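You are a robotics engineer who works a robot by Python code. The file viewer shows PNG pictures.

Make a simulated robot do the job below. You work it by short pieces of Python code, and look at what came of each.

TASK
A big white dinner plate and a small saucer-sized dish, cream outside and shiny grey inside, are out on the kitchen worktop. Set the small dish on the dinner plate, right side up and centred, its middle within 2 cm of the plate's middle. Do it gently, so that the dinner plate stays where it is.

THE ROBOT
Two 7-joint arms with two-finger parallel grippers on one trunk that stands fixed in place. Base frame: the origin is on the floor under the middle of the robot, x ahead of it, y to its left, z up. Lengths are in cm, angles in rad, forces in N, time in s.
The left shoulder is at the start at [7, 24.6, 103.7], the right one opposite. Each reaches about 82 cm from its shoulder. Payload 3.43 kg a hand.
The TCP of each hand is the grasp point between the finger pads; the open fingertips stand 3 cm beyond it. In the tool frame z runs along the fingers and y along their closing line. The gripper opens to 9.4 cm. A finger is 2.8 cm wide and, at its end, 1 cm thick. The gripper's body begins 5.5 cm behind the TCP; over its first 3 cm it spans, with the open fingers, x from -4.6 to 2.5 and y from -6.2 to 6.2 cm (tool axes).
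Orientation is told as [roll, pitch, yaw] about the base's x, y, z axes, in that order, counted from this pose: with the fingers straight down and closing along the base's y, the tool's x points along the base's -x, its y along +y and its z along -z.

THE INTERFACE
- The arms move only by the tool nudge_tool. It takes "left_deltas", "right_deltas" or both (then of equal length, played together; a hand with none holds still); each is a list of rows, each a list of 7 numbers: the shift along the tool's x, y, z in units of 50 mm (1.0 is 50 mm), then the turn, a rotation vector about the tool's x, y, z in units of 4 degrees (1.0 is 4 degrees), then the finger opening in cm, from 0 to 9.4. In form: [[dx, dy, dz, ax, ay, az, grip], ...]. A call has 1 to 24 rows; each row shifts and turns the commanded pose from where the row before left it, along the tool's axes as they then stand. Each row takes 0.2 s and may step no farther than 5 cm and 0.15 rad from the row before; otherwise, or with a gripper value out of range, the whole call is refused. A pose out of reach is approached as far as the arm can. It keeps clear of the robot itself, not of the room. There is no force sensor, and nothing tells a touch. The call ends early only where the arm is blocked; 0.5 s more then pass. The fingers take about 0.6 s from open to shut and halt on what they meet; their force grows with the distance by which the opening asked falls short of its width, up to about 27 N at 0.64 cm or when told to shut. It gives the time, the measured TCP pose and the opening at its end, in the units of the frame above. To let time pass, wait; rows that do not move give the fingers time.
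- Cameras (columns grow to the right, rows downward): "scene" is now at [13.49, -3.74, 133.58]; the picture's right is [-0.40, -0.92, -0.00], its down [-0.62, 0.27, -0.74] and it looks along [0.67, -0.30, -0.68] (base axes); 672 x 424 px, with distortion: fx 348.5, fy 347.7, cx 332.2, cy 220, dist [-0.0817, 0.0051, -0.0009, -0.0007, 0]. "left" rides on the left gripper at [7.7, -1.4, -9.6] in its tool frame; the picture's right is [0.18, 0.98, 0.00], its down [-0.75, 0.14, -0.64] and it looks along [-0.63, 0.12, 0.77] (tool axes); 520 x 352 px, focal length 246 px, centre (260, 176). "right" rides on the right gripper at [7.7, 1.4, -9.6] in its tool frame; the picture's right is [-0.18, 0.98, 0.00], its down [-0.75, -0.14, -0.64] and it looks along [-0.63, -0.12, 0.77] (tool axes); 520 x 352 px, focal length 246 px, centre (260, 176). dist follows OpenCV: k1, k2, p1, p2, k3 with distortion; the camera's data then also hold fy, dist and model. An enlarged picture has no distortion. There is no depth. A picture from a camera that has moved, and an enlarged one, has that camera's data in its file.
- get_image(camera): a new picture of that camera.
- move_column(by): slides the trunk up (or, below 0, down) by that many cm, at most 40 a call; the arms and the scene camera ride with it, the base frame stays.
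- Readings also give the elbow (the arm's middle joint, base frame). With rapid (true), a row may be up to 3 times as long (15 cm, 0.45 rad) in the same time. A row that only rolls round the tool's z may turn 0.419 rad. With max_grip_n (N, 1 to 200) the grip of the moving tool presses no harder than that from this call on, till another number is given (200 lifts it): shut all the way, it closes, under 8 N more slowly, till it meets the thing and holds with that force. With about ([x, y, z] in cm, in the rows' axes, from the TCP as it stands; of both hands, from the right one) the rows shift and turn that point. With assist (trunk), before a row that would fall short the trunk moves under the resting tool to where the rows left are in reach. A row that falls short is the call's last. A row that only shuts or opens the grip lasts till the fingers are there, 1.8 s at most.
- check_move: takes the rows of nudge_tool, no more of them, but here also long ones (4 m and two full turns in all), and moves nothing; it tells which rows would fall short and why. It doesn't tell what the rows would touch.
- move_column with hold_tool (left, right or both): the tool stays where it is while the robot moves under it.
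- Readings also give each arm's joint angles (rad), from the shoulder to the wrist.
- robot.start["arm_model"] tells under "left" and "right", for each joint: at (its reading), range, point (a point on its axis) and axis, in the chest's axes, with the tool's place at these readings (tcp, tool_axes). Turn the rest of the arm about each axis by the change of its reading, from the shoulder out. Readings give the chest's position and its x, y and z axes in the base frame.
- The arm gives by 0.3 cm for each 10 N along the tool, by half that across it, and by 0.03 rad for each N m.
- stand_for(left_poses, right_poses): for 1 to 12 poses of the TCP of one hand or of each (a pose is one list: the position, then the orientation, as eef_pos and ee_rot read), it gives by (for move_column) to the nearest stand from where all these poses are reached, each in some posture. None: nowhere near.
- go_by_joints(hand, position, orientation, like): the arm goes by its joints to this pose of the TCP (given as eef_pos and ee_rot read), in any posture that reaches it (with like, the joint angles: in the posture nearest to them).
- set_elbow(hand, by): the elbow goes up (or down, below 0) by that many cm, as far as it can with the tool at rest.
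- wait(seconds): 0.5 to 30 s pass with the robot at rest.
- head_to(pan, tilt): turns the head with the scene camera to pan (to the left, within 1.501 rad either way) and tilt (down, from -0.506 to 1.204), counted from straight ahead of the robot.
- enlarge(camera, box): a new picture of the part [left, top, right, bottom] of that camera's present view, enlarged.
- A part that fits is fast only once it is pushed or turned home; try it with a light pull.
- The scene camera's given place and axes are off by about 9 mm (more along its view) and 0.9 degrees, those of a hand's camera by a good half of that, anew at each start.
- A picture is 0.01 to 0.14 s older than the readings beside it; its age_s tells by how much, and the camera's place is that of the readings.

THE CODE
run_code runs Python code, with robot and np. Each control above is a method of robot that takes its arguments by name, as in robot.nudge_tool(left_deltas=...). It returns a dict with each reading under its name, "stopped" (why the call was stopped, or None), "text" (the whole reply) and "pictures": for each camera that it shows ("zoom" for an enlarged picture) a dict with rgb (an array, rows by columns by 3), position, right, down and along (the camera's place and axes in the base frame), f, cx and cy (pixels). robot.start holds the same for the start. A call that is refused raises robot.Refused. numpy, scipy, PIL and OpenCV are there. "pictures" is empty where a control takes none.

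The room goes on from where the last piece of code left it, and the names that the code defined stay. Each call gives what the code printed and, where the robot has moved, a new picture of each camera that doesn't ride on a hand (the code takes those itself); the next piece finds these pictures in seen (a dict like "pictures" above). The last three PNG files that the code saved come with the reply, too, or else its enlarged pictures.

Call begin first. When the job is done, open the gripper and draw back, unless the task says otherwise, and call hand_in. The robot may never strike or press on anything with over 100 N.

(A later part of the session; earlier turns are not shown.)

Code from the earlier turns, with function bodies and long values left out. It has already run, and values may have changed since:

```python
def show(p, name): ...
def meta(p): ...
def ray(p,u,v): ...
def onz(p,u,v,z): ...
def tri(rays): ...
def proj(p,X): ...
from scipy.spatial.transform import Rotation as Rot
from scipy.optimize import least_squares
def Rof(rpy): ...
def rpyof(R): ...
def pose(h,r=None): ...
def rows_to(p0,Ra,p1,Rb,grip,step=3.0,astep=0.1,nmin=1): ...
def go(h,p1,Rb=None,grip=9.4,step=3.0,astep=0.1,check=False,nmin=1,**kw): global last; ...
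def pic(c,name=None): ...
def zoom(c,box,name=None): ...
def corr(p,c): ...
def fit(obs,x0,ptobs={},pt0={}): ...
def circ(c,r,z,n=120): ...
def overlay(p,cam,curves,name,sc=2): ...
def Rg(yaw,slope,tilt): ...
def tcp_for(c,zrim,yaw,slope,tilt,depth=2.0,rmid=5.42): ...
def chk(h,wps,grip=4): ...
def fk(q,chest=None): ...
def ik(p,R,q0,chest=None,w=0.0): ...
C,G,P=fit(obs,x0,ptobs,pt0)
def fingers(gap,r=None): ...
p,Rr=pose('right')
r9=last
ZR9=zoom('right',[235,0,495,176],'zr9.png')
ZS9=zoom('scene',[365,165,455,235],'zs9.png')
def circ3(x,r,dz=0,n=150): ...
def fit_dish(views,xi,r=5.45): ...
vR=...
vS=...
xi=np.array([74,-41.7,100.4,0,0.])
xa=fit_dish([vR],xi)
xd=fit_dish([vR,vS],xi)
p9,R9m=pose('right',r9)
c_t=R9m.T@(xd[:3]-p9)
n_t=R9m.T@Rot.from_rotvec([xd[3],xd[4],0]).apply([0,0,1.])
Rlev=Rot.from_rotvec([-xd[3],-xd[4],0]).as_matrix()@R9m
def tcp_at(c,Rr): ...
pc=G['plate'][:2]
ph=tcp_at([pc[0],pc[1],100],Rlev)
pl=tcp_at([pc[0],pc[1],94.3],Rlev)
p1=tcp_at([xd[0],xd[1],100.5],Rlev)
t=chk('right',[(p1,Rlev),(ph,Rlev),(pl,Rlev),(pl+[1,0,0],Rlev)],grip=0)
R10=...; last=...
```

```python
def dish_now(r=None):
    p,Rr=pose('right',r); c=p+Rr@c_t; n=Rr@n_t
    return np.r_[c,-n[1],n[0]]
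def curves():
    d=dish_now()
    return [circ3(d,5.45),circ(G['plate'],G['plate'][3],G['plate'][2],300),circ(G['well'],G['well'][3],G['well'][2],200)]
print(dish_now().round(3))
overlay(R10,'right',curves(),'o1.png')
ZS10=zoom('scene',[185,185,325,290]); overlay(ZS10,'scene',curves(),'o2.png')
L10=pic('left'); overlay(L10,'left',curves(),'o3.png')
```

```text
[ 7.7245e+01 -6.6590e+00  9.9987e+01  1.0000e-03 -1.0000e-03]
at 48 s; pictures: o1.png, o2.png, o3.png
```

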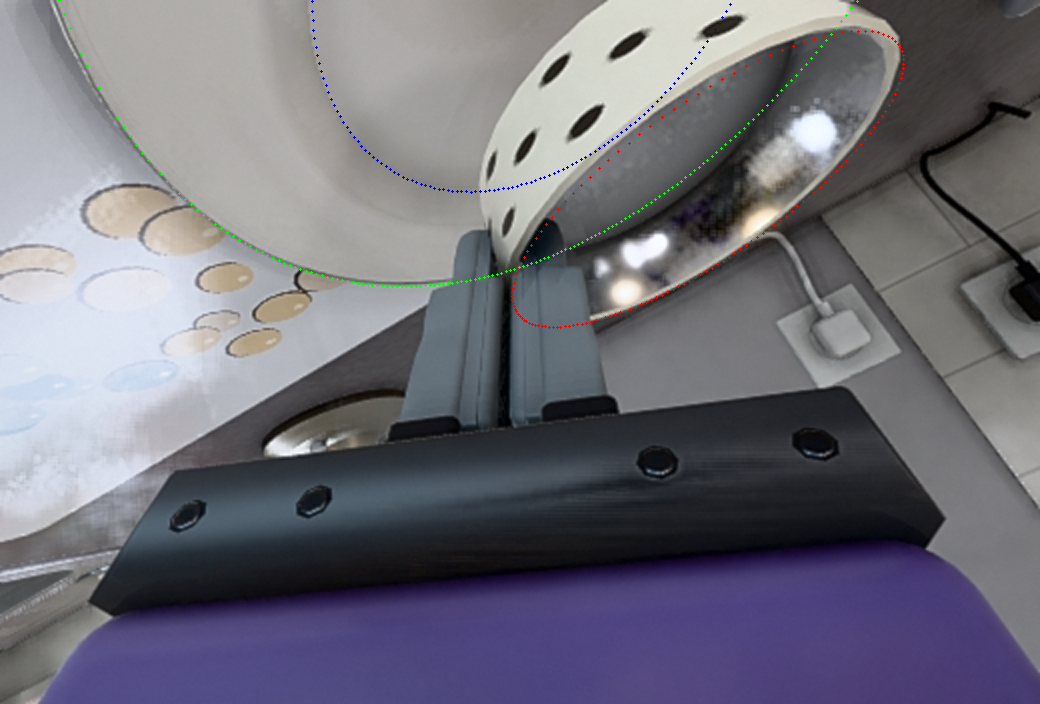

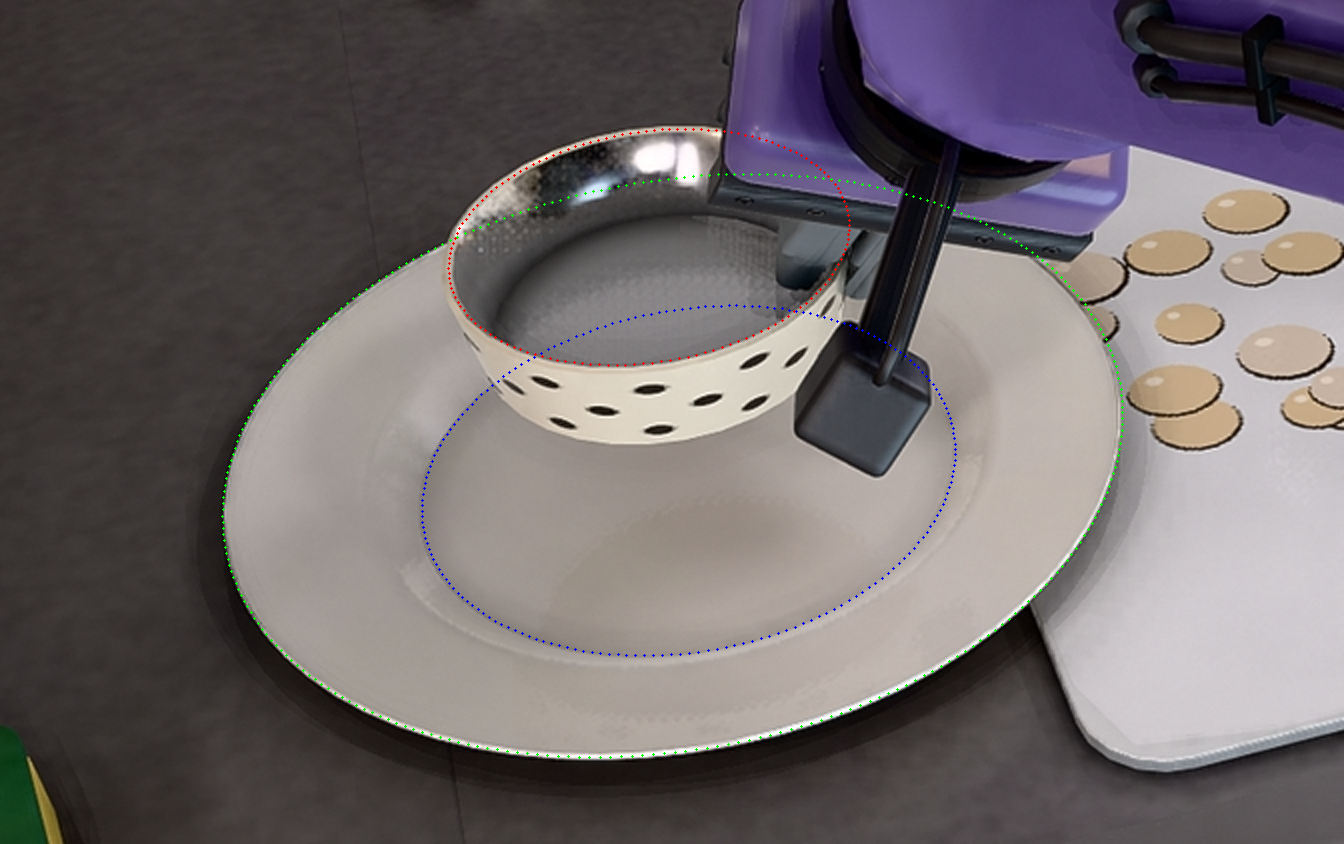

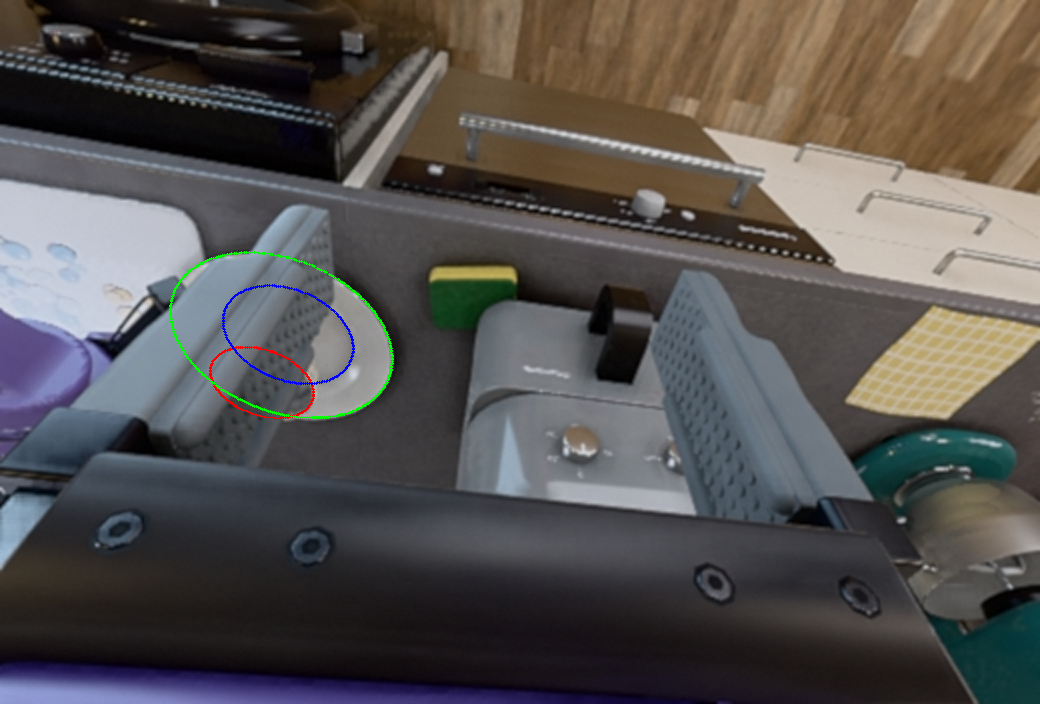

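```python
from scipy import ndimage as ni
def dots(p):
    gr=p['rgb'].astype(float).mean(2); out=[]
    for (u,v) in [(278,34),(314,22),(361,13),(293,61),(263,73)]:
        w=gr[max(v-11,0):v+12,u-14:u+15]; m=w<np.median(w)*0.5
        lab,n=ni.label(m)
        if n==0: out.append((np.nan,np.nan)); continue
        cs=np.array(ni.center_of_mass(m,lab,range(1,n+1)))+[max(v-11,0),u-14]
        sz=ni.sum(m,lab,range(1,n+1)); ok=sz>15
        if not ok.any(): out.append((np.nan,np.nan)); continue
        cs=cs[ok]; k=np.argmin(((cs-[v,u])**2).sum(1)); out.append(cs[k][::-1])
    return np.array(out)
d0=dots(R10); print(d0.round(1))
go('right',tcp_at([pc[0],pc[1],96.5],Rlev),Rlev,grip=0,step=0.7)
go('right',tcp_at([pc[0],pc[1],95.3],Rlev),Rlev,grip=0,step=0.3)
Rp=pic('right'); d1=dots(Rp); print((d1-d0).round(1).tolist(), dish_now().round(2))
def down(dz,grip=0,n=2):
    global last
    p,Rr=pose('right'); d=Rr.T@np.array([0,0,-dz])/5/n
    last=robot.nudge_tool(right_deltas=[[*map(float,d),0,0,0,grip]]*n)
for k in range(5):
    down(0.2); Rp=pic('right'); d=dots(Rp)-d1
    print(dish_now().round(2),last['right_finger_gap'],d.round(1).tolist())
    if np.nanmean(d[:,1])>1.2: break
show(Rp,'rp.png'); ZS11=zoom('scene',[185,185,325,290]); overlay(ZS11,'scene',curves(),'o2.png')
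```

```text
[[277.2  34.3]
 [313.4  22.2]
 [360.4  12.8]
 [292.4  60.6]
 [262.2  73. ]]
right [75.54, -11.64, 97.56] [0.39, -0.588, -0.369] gap 0.66 elbow [35.2, -31.61, 116.38] t 49.8
right [75.32, -11.76, 96.28] [0.387, -0.586, -0.377] gap 0.66 elbow [35.26, -31.79, 116.02] t 51.3
[[-0.1, 0.0], [-0.1, -0.0], [0.0, -0.0], [-0.1, 0.1], [-0.0, 0.0]] [77.36 -6.69 95.31 -0.    0.  ]
[77.52 -6.75 95.12 -0.    0.  ] 0.66 [[-0.0, -0.0], [0.2, -0.1], [-0.0, -0.0], [0.1, -0.0], [-0.1, 0.1]]
[77.5  -6.78 94.73 -0.    0.  ] 0.66 [[-0.1, 0.0], [0.1, -0.1], [-0.0, -0.0], [0.0, 0.0], [-0.1, 0.1]]
[77.52 -6.81 94.69 -0.    0.  ] 0.66 [[0.0, 0.2], [0.4, 0.1], [0.4, 0.3], [0.0, 0.1], [-0.0, 0.2]]
[77.52 -6.7  94.59  0.    0.  ] 0.63 [[0.8, 0.7], [1.2, 1.4], [1.4, 2.3], [0.3, 1.6], [0.3, 1.1]]
at 54 s; pictures: scene, rp.png, o2.png
```

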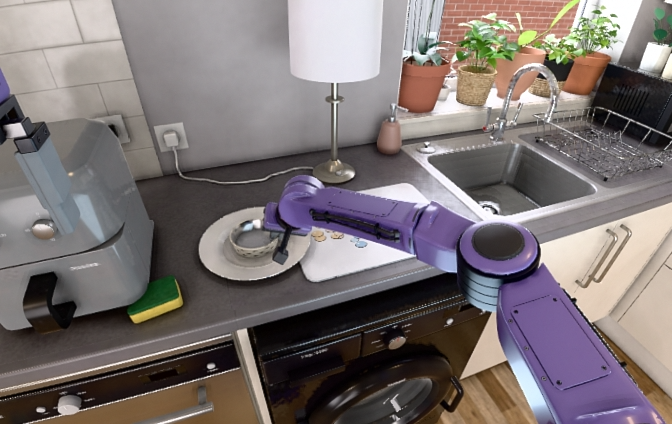

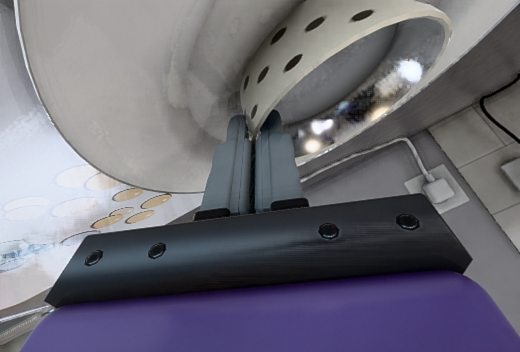

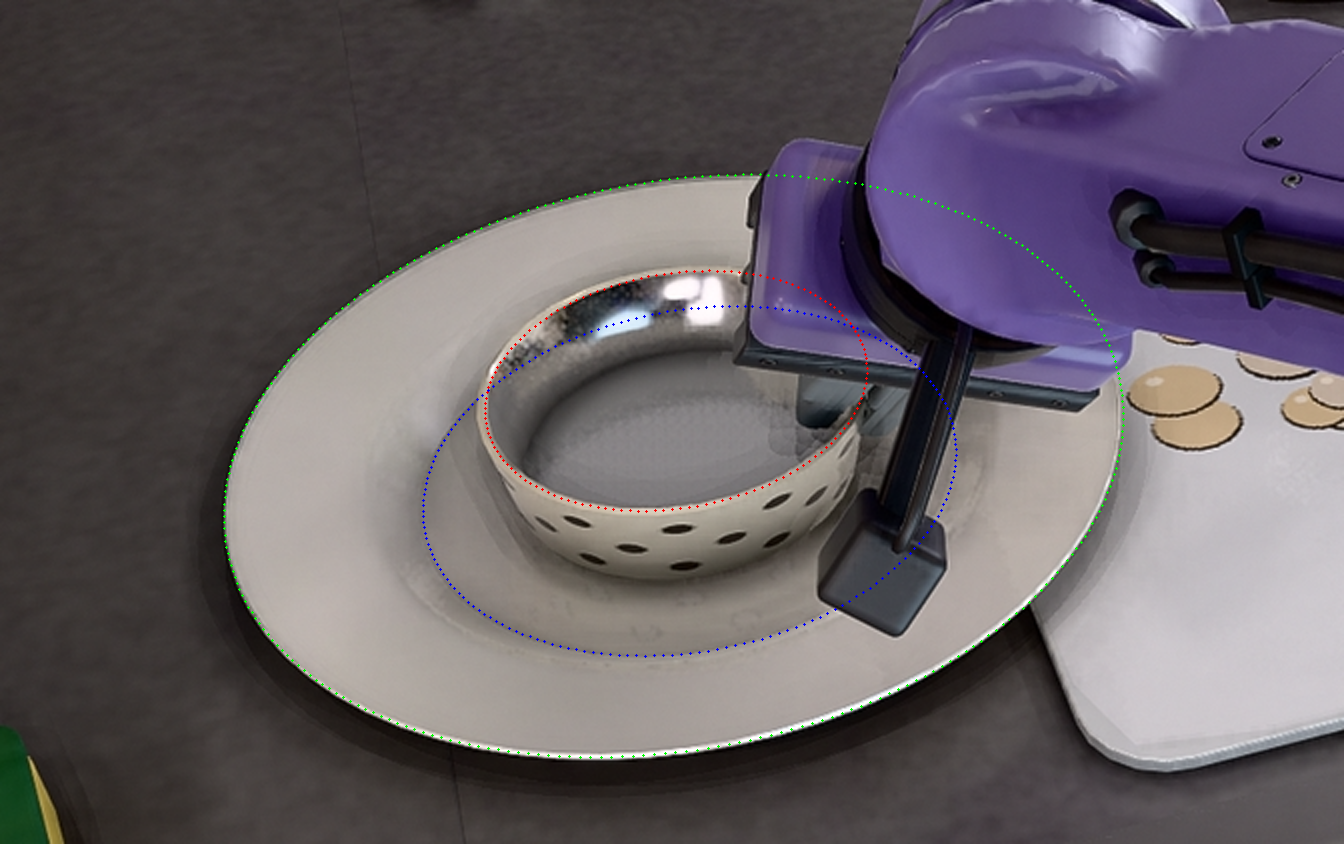

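```python
down(0.2); Rp=pic('right'); print(dish_now().round(2),last['right_finger_gap'],(dots(Rp)-d1).round(1).tolist())
last=robot.nudge_tool(right_deltas=[[0,0,0,0,0,0,gq] for gq in (0.6,1.0,1.5,2.0)])
print(last['right_eef_pos'],last['right_finger_gap'])
Rq=pic('right'); print((dots(Rq)-d1).round(1).tolist()); overlay(Rq,'right',curves(),'o1.png')
ZS12=zoom('scene',[185,185,325,290]); overlay(ZS12,'scene',curves(),'o2.png')
```

```text
[ 7.743e+01 -6.850e+00  9.455e+01  0.000e+00 -1.000e-02] 0.62 [[1.2, 2.9], [1.6, 3.9], [2.2, 5.1], [0.7, 4.0], [0.7, 2.9]]
[75.4, -11.8, 95.23] 2.0
[[10.1, 5.3], [10.4, 7.2], [10.2, 8.3], [10.7, 7.1], [10.2, 5.1]]
at 56 s; pictures: scene, o1.png, o2.png
```

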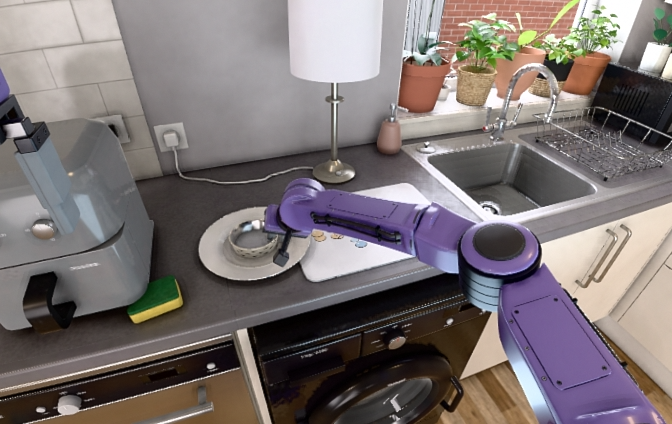

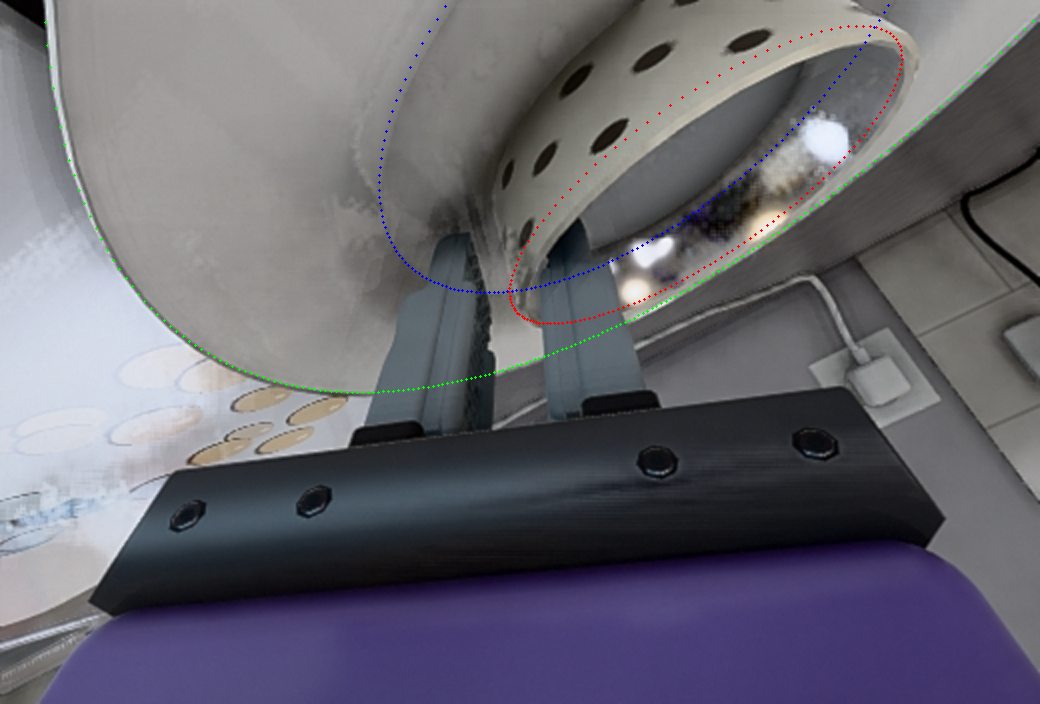

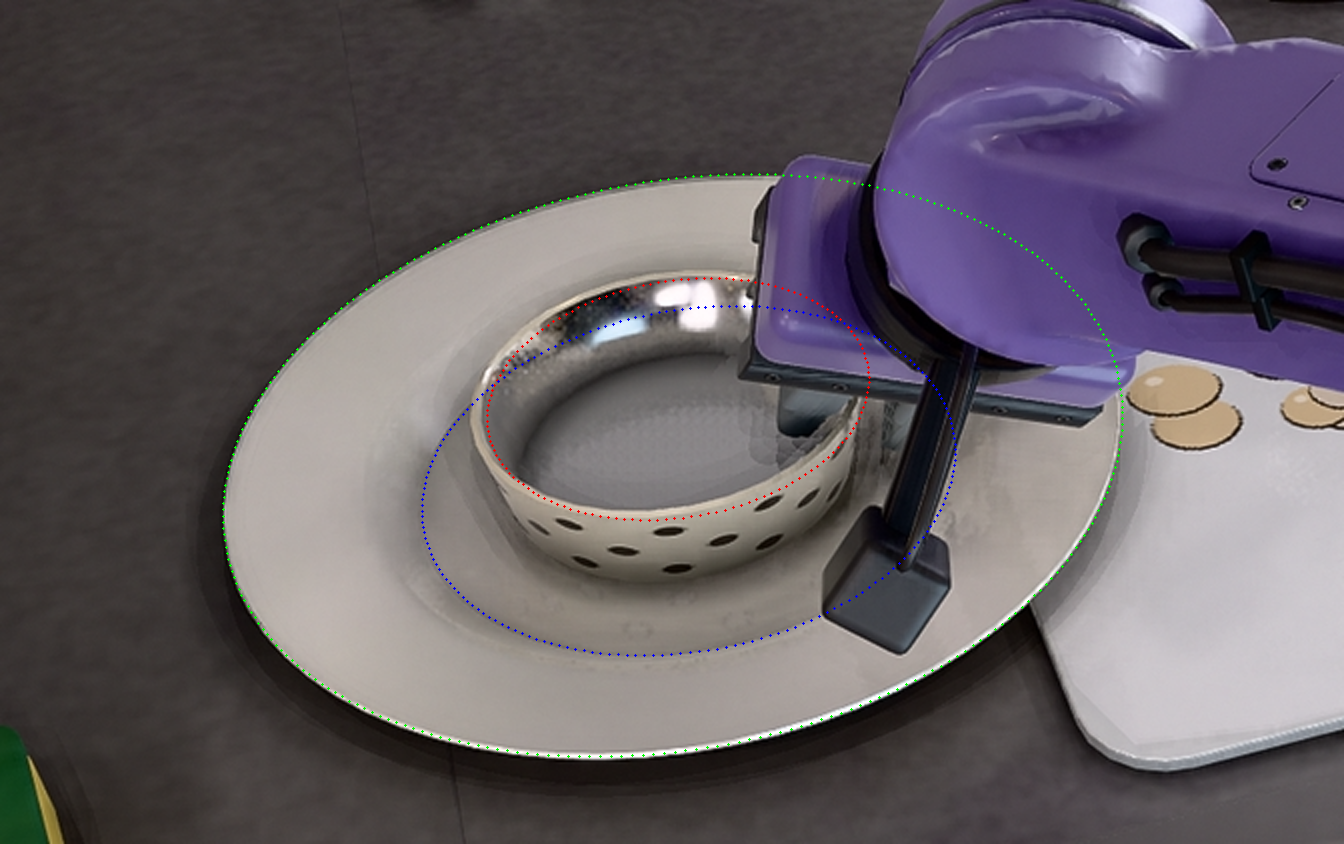

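```python
p,Rr=pose('right')
go('right',p+[0,0,3.0],Rr,grip=2.0,step=0.5)
go('right',p+[-2,0,9],Rr,grip=2.0,step=1.5)
Rv=Rof([0.1,-0.3,0.0]); pv=[65,-8,111]
t=go('right',pv,Rv,check=True); print(t)
if t.startswith('every'): go('right',pv,Rv,grip=9.4,step=2)
R12=pic('right','r12.png')
```

```text
right [75.25, -11.71, 98.1] [0.395, -0.593, -0.382] gap 2.0 elbow [34.89, -32.41, 116.71] t 57.3
right [73.59, -11.91, 104.28] [0.396, -0.586, -0.382] gap 2.0 elbow [34.23, -33.81, 119.66] t 58.7
every row is in reach
right [65.17, -8.13, 111.08] [0.104, -0.295, 0.002] gap 9.38 elbow [33.52, -30.65, 124.24] t 60.4
at 60 s; pictures: scene, r12.png
```

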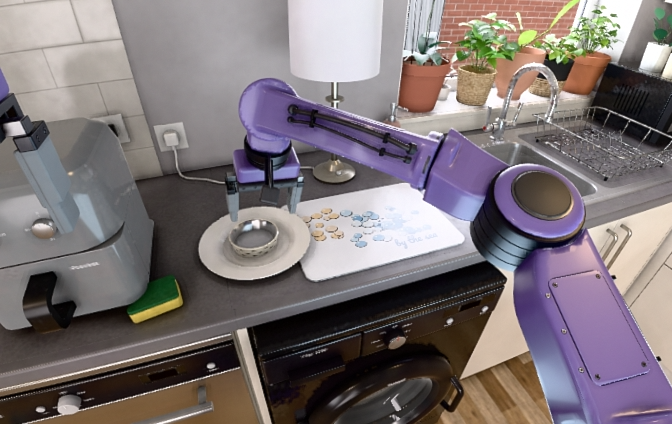

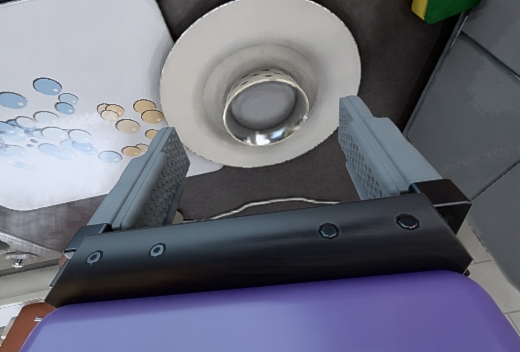

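```python
ZR12=zoom('right',[140,0,390,176])
pv=[50,-30,120]; t=go('right',pv,Rv,check=True); print(t)
if t.startswith('every'): go('right',pv,Rv,grip=9.4,step=2.5)
last=robot.wait(seconds=2)
ZS13=zoom('scene',[185,190,325,290])
cv=[circ(G['plate'],5.45,94.55),circ(G['plate'],G['plate'][3],G['plate'][2],300),circ(G['well'],G['well'][3],G['well'][2],200)]
overlay(ZR12,'right',cv,'o1.png'); overlay(ZS13,'scene',cv,'o2.png')
```

```text
every row is in reach
right [49.96, -29.58, 120.07] [0.1, -0.303, -0.003] gap 9.38 elbow [19.31, -48.94, 124.27] t 63.3
at 65 s; pictures: scene, o1.png, o2.png
```

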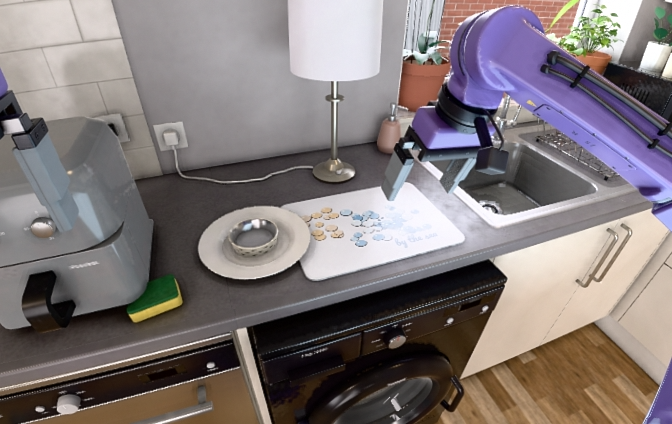

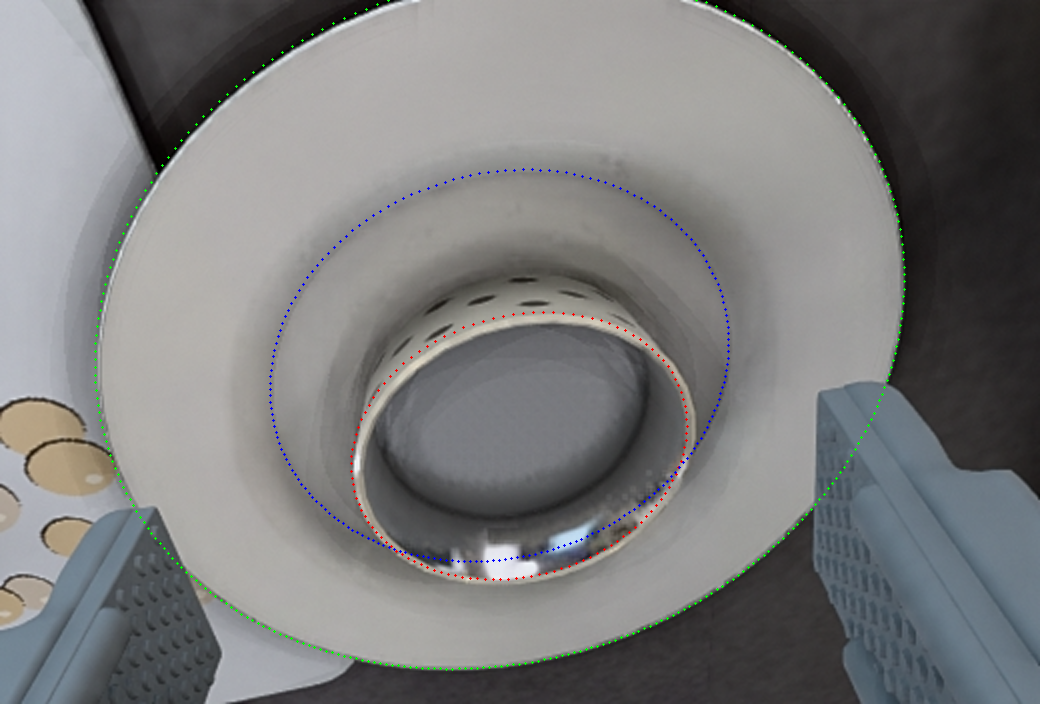

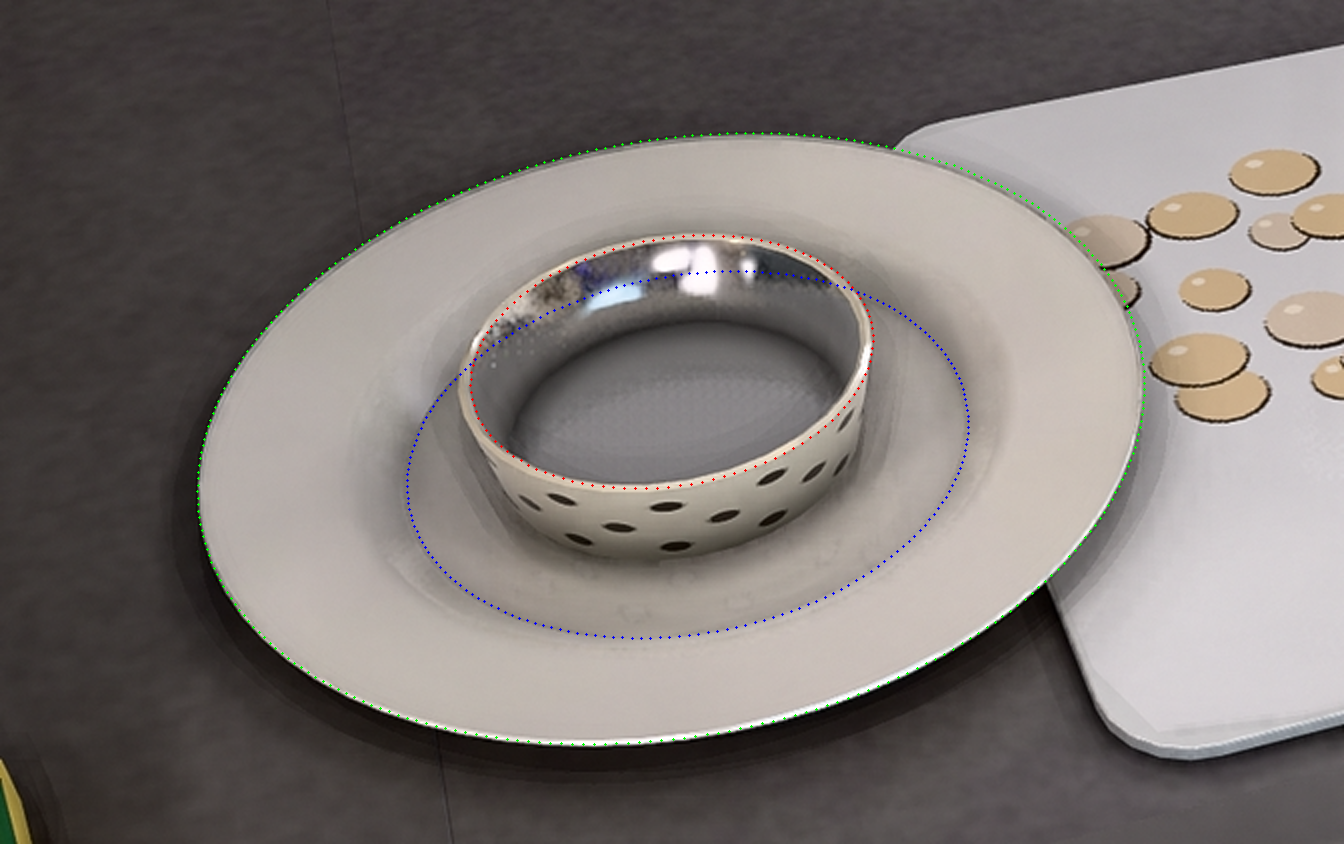

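Request:
hand_in()

```text
Handed in.
```

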